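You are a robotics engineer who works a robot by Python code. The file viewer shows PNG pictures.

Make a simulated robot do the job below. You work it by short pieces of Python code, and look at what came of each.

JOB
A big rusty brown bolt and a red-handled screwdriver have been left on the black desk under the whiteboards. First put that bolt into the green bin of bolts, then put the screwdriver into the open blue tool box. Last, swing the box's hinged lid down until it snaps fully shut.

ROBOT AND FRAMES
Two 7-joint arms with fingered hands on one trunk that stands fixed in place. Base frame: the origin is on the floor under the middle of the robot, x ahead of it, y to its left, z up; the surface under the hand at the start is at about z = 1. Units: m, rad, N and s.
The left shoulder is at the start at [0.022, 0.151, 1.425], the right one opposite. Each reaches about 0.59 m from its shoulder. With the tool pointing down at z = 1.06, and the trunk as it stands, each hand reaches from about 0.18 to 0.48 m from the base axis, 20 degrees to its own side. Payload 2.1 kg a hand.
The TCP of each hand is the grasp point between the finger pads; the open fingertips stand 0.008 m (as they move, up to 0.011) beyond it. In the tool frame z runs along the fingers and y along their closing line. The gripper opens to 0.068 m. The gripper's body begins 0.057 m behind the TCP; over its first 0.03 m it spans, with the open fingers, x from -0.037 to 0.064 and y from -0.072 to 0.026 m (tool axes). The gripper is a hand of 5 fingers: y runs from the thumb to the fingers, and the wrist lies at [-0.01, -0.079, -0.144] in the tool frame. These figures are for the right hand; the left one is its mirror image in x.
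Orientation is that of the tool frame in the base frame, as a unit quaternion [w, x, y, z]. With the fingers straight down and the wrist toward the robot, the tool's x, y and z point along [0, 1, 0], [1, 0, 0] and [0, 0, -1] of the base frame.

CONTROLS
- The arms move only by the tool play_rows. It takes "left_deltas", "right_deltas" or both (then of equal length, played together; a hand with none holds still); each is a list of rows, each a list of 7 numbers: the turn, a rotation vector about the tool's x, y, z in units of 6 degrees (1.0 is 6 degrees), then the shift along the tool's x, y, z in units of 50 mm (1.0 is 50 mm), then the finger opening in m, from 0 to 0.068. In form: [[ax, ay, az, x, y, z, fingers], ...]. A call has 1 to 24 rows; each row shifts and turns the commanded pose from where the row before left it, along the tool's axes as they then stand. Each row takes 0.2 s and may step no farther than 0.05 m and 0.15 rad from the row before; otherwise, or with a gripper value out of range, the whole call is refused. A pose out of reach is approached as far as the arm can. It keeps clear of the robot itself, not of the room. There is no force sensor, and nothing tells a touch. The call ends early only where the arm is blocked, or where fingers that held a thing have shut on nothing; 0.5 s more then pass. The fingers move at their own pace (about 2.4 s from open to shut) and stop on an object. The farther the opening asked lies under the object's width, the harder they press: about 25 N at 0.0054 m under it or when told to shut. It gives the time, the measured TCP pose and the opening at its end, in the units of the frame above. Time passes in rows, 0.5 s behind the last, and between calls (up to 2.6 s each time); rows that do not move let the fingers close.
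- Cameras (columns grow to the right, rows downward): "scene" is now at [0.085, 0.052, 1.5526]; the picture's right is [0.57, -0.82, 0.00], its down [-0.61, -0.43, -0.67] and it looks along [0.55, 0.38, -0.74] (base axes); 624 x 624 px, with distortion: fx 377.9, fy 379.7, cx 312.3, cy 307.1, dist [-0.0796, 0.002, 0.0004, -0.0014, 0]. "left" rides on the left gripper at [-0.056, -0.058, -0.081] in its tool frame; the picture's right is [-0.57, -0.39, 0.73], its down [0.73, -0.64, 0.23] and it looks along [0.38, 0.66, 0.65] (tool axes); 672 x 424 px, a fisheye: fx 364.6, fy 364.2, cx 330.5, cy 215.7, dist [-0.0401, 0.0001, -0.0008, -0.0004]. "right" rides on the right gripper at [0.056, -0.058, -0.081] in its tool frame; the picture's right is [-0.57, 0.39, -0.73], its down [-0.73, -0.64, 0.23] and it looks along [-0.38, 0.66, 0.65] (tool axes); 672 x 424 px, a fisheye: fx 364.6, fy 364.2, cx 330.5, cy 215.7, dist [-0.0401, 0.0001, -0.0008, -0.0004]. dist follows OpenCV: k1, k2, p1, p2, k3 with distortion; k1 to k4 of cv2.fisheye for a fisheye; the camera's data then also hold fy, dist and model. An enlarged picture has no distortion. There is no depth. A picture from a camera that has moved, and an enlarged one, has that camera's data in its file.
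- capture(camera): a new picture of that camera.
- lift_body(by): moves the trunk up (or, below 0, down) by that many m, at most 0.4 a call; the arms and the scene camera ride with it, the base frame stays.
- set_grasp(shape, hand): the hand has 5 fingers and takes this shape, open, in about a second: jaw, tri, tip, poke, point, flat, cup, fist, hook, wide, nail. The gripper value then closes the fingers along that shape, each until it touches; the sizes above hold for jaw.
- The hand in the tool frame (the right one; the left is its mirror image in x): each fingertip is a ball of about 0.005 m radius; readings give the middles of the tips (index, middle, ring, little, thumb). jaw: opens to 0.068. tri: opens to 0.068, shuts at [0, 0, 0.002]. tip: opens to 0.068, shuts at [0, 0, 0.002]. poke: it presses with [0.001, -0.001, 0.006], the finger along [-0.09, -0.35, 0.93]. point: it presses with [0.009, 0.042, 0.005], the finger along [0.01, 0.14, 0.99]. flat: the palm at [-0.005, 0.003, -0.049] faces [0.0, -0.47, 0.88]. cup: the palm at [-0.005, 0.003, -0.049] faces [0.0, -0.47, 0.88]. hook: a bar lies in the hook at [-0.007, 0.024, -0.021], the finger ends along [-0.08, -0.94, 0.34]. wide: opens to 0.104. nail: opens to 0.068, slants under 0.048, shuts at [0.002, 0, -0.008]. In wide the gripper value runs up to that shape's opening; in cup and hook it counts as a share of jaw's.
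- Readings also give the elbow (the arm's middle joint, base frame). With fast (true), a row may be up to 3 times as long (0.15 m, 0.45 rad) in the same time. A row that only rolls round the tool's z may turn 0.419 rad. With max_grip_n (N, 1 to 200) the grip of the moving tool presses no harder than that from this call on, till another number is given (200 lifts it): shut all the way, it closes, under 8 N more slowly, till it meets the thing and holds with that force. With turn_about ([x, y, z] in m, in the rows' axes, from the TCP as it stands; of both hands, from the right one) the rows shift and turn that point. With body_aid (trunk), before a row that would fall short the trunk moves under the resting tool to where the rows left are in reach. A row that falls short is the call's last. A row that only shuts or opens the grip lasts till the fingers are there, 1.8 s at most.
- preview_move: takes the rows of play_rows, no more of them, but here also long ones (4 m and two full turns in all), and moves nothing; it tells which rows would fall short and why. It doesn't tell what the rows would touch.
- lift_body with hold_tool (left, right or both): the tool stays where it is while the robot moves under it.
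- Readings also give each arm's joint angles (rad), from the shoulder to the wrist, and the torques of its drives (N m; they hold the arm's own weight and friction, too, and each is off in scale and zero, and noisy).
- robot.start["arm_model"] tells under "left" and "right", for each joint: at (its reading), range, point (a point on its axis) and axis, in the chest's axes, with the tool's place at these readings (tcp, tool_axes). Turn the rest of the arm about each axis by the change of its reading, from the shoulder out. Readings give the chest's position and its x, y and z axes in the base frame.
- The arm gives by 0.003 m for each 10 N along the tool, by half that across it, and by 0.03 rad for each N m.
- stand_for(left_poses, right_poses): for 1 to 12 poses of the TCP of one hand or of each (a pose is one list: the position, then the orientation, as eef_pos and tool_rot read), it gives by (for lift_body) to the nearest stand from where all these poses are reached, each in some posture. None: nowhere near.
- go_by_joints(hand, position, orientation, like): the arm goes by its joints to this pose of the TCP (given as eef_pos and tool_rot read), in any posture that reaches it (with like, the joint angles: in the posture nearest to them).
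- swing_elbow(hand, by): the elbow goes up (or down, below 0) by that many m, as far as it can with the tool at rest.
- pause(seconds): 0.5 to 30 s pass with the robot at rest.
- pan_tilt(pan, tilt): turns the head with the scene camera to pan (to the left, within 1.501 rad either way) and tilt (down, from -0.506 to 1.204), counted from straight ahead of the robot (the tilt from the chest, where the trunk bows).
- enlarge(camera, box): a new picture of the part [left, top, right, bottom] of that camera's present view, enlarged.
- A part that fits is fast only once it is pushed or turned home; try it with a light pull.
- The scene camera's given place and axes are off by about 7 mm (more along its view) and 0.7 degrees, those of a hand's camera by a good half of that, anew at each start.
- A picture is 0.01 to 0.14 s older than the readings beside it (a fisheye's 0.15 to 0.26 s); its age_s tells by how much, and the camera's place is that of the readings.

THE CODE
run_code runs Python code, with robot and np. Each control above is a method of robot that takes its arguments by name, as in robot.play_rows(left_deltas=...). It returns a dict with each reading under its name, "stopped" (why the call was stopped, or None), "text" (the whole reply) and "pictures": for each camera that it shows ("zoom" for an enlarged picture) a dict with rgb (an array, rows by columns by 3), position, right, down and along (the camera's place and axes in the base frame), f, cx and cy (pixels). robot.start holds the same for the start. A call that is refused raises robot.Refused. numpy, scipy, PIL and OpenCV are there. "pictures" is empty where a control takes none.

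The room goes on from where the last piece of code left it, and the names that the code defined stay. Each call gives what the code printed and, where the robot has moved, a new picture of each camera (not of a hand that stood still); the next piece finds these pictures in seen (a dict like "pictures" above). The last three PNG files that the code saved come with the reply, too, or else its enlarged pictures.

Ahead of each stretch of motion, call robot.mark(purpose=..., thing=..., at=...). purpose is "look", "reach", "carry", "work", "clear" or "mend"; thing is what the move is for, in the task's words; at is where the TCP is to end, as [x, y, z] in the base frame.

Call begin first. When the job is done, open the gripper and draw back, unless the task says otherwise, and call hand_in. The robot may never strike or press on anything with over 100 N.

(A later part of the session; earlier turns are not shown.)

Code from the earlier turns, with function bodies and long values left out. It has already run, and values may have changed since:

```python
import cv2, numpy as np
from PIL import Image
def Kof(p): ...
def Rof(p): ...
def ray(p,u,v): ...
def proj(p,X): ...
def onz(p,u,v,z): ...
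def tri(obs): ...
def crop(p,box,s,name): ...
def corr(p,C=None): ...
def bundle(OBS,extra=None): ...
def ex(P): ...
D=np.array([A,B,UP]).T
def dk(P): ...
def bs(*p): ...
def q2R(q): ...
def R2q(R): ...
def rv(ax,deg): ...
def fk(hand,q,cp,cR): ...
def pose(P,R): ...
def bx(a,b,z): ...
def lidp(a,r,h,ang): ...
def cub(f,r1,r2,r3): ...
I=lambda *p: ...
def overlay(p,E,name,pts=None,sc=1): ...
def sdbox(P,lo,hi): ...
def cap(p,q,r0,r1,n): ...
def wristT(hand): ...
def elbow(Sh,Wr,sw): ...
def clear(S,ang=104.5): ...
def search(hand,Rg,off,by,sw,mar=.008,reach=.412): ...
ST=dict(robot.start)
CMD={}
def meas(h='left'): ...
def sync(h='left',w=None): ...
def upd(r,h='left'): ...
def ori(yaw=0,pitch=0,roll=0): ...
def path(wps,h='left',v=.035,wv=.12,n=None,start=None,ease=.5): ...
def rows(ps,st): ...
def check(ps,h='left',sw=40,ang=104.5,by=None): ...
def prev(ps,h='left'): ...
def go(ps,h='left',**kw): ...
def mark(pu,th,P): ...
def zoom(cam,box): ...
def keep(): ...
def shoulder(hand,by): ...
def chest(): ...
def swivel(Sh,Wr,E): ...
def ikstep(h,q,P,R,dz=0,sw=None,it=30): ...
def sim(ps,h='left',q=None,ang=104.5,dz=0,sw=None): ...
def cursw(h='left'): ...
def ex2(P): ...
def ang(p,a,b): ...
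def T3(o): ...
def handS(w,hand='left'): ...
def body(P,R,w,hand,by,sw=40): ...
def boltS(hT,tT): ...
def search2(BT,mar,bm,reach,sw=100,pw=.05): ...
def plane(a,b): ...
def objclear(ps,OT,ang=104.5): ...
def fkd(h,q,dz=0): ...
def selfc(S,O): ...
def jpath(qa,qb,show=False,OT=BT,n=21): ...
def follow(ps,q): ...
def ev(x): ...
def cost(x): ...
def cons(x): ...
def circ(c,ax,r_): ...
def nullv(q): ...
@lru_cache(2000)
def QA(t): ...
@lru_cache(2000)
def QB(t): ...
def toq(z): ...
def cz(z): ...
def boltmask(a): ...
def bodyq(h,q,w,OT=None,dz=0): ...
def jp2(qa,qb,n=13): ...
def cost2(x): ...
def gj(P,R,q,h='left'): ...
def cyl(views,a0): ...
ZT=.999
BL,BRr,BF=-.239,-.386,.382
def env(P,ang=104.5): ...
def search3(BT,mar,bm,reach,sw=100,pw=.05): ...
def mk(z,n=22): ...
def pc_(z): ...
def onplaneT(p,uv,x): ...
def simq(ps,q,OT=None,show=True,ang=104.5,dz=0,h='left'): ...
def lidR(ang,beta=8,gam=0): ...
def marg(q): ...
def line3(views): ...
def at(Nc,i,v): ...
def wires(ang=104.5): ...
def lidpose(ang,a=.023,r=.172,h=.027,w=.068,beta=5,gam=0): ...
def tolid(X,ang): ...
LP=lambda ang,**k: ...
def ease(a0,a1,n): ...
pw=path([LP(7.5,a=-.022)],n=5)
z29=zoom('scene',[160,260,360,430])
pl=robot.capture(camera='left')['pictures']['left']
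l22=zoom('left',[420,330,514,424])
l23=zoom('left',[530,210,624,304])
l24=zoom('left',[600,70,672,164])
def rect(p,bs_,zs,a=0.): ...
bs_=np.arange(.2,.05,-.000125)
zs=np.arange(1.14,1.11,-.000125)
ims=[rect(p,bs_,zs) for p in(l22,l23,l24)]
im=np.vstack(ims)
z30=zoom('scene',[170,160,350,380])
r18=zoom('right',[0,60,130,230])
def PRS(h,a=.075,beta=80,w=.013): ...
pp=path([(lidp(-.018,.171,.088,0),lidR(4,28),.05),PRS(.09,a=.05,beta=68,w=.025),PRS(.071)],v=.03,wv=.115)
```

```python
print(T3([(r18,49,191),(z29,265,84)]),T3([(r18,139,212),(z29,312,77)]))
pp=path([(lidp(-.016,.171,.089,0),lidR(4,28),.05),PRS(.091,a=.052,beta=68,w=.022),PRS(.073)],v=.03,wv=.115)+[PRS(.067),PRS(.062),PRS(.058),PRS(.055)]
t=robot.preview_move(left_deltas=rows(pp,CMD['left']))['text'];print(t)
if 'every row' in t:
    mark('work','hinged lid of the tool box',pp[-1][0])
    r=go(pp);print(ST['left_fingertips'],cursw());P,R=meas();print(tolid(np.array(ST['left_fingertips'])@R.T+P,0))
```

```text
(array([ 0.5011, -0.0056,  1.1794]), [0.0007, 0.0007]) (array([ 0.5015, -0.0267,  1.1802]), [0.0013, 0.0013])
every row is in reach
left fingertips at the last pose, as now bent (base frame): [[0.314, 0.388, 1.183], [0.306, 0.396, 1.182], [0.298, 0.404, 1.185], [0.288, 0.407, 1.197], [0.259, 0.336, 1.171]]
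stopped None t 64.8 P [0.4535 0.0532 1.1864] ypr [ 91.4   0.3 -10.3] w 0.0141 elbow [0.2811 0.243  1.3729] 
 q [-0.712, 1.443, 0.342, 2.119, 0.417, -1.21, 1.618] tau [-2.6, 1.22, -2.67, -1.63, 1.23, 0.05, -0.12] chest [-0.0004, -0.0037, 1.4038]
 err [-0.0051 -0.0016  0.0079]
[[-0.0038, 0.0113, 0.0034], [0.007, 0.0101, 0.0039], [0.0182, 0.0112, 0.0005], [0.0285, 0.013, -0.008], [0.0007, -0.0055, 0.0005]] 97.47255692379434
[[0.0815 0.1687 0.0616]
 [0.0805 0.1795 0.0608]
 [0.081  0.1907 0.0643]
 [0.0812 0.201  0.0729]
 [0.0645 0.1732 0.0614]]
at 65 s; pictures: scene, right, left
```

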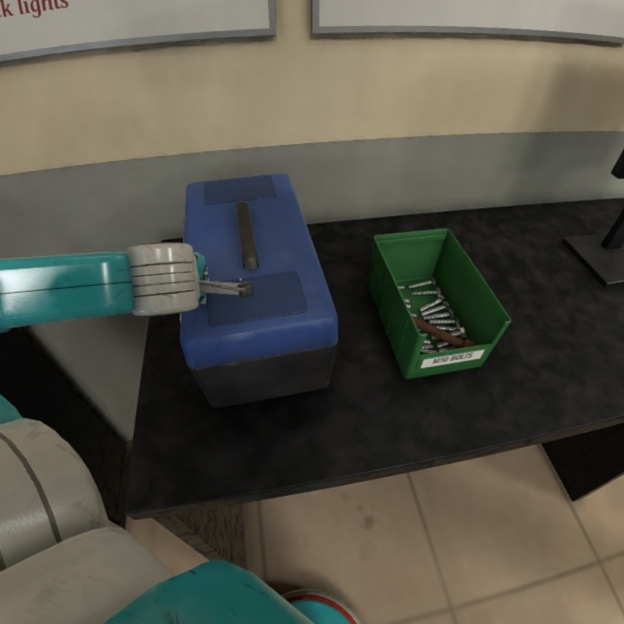

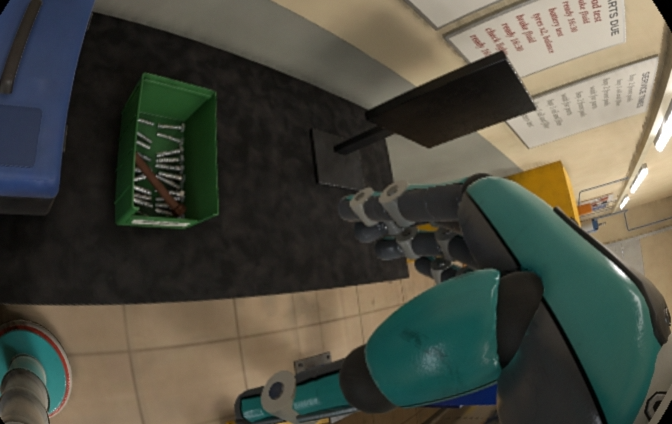

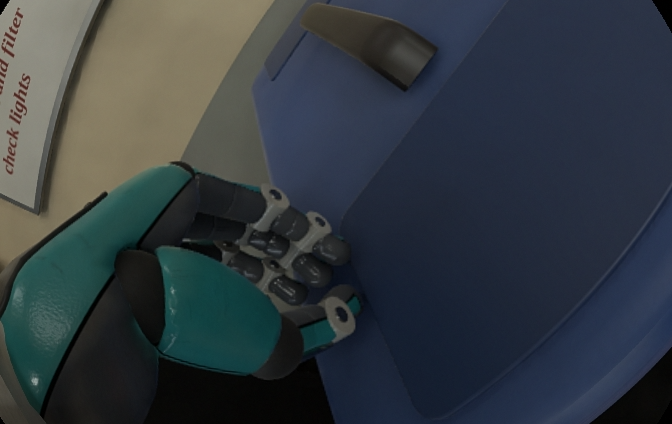

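```python
pz=path([PRS(.095,w=.025),(lidp(.07,.205,.16,0),rv([0,0,1],-15)@lidR(0,86),.068)],n=9)
print(simq(pz[2:],ST['left_joint angles'],None,False,ang=0))
t=robot.preview_move(left_deltas=rows(pz,CMD['left']))['text'];print(t)
if 'every row' in t:
    mark('clear','hinged lid of the tool box',pz[-1][0])
    r=go(pz)
    z31=zoom('scene',[160,260,360,430]);z32=zoom('scene',[360,220,530,390]);z33=zoom('scene',[130,150,530,500])
    overlay(z33,wires(0)+cub(I,(BF,.62),(BRr,BL),(ZT,1.123)),'o3.png');Image.fromarray(z31['rgb']).save('o1.png');Image.fromarray(z32['rgb']).save('o2.png')
```

```text
(array([-0.6586,  1.1715,  1.0012,  2.1053,  0.9707, -1.4309,  0.6902]), {'desk': 206, 'box': 86, 'lid': 29, 'bin': 274, 'pile': 337, 'R': 266, 'T': 117})
every row is in reach
left fingertips at the last pose, as now bent (base frame): [[0.271, 0.384, 1.281], [0.265, 0.393, 1.281], [0.259, 0.402, 1.284], [0.255, 0.412, 1.293], [0.253, 0.379, 1.283]]
stopped None t 67.0 P [0.4532 0.0873 1.2826] ypr [76.1 -0.1 -4.2] w 0.065 elbow [0.2476 0.2613 1.3372] 
 q [-0.637, 1.141, 1.011, 2.159, 0.956, -1.47, 0.691] tau [1.55, 3.83, 2.49, 0.94, -0.1, 0.09, 0.05] chest [0.0057, 0.0032, 1.4026]
 err [ 0.0004  0.0016 -0.0009]
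at 67 s; pictures: scene, right, left, o3.png, o1.png, o2.png
```

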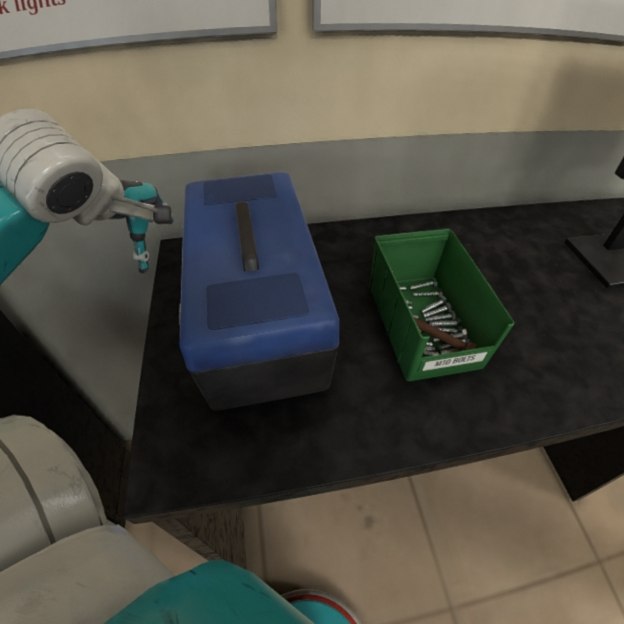

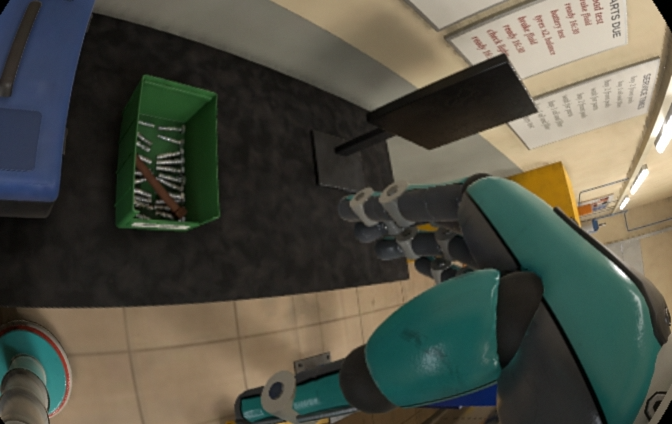

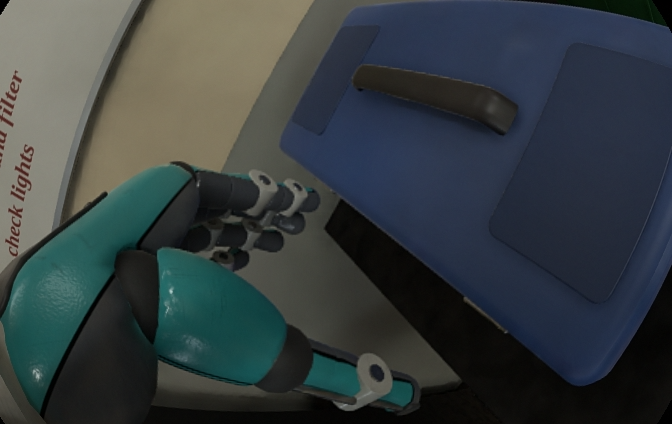

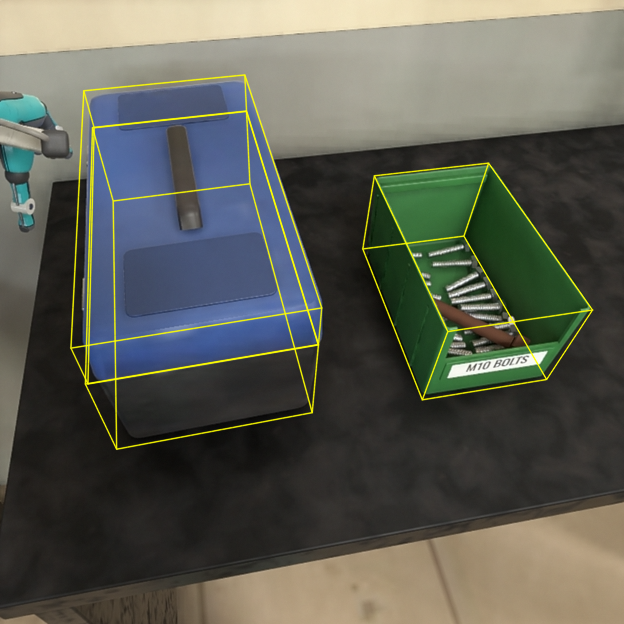

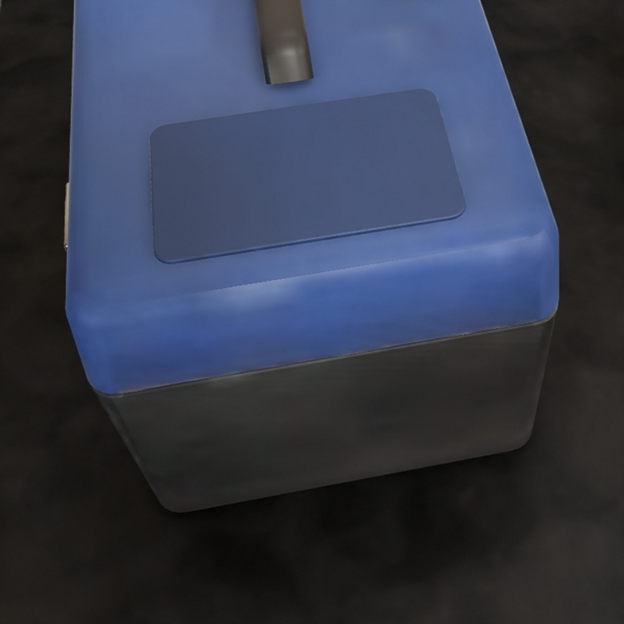

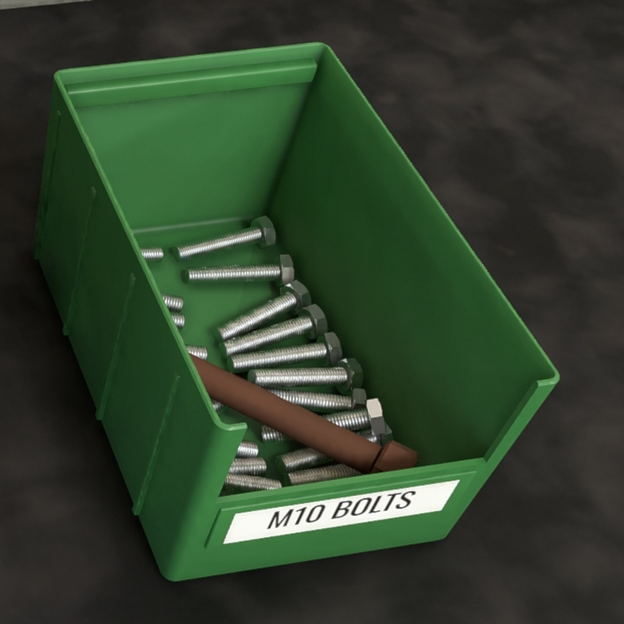

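Request:
hand_in()

```text
Handed in.
```

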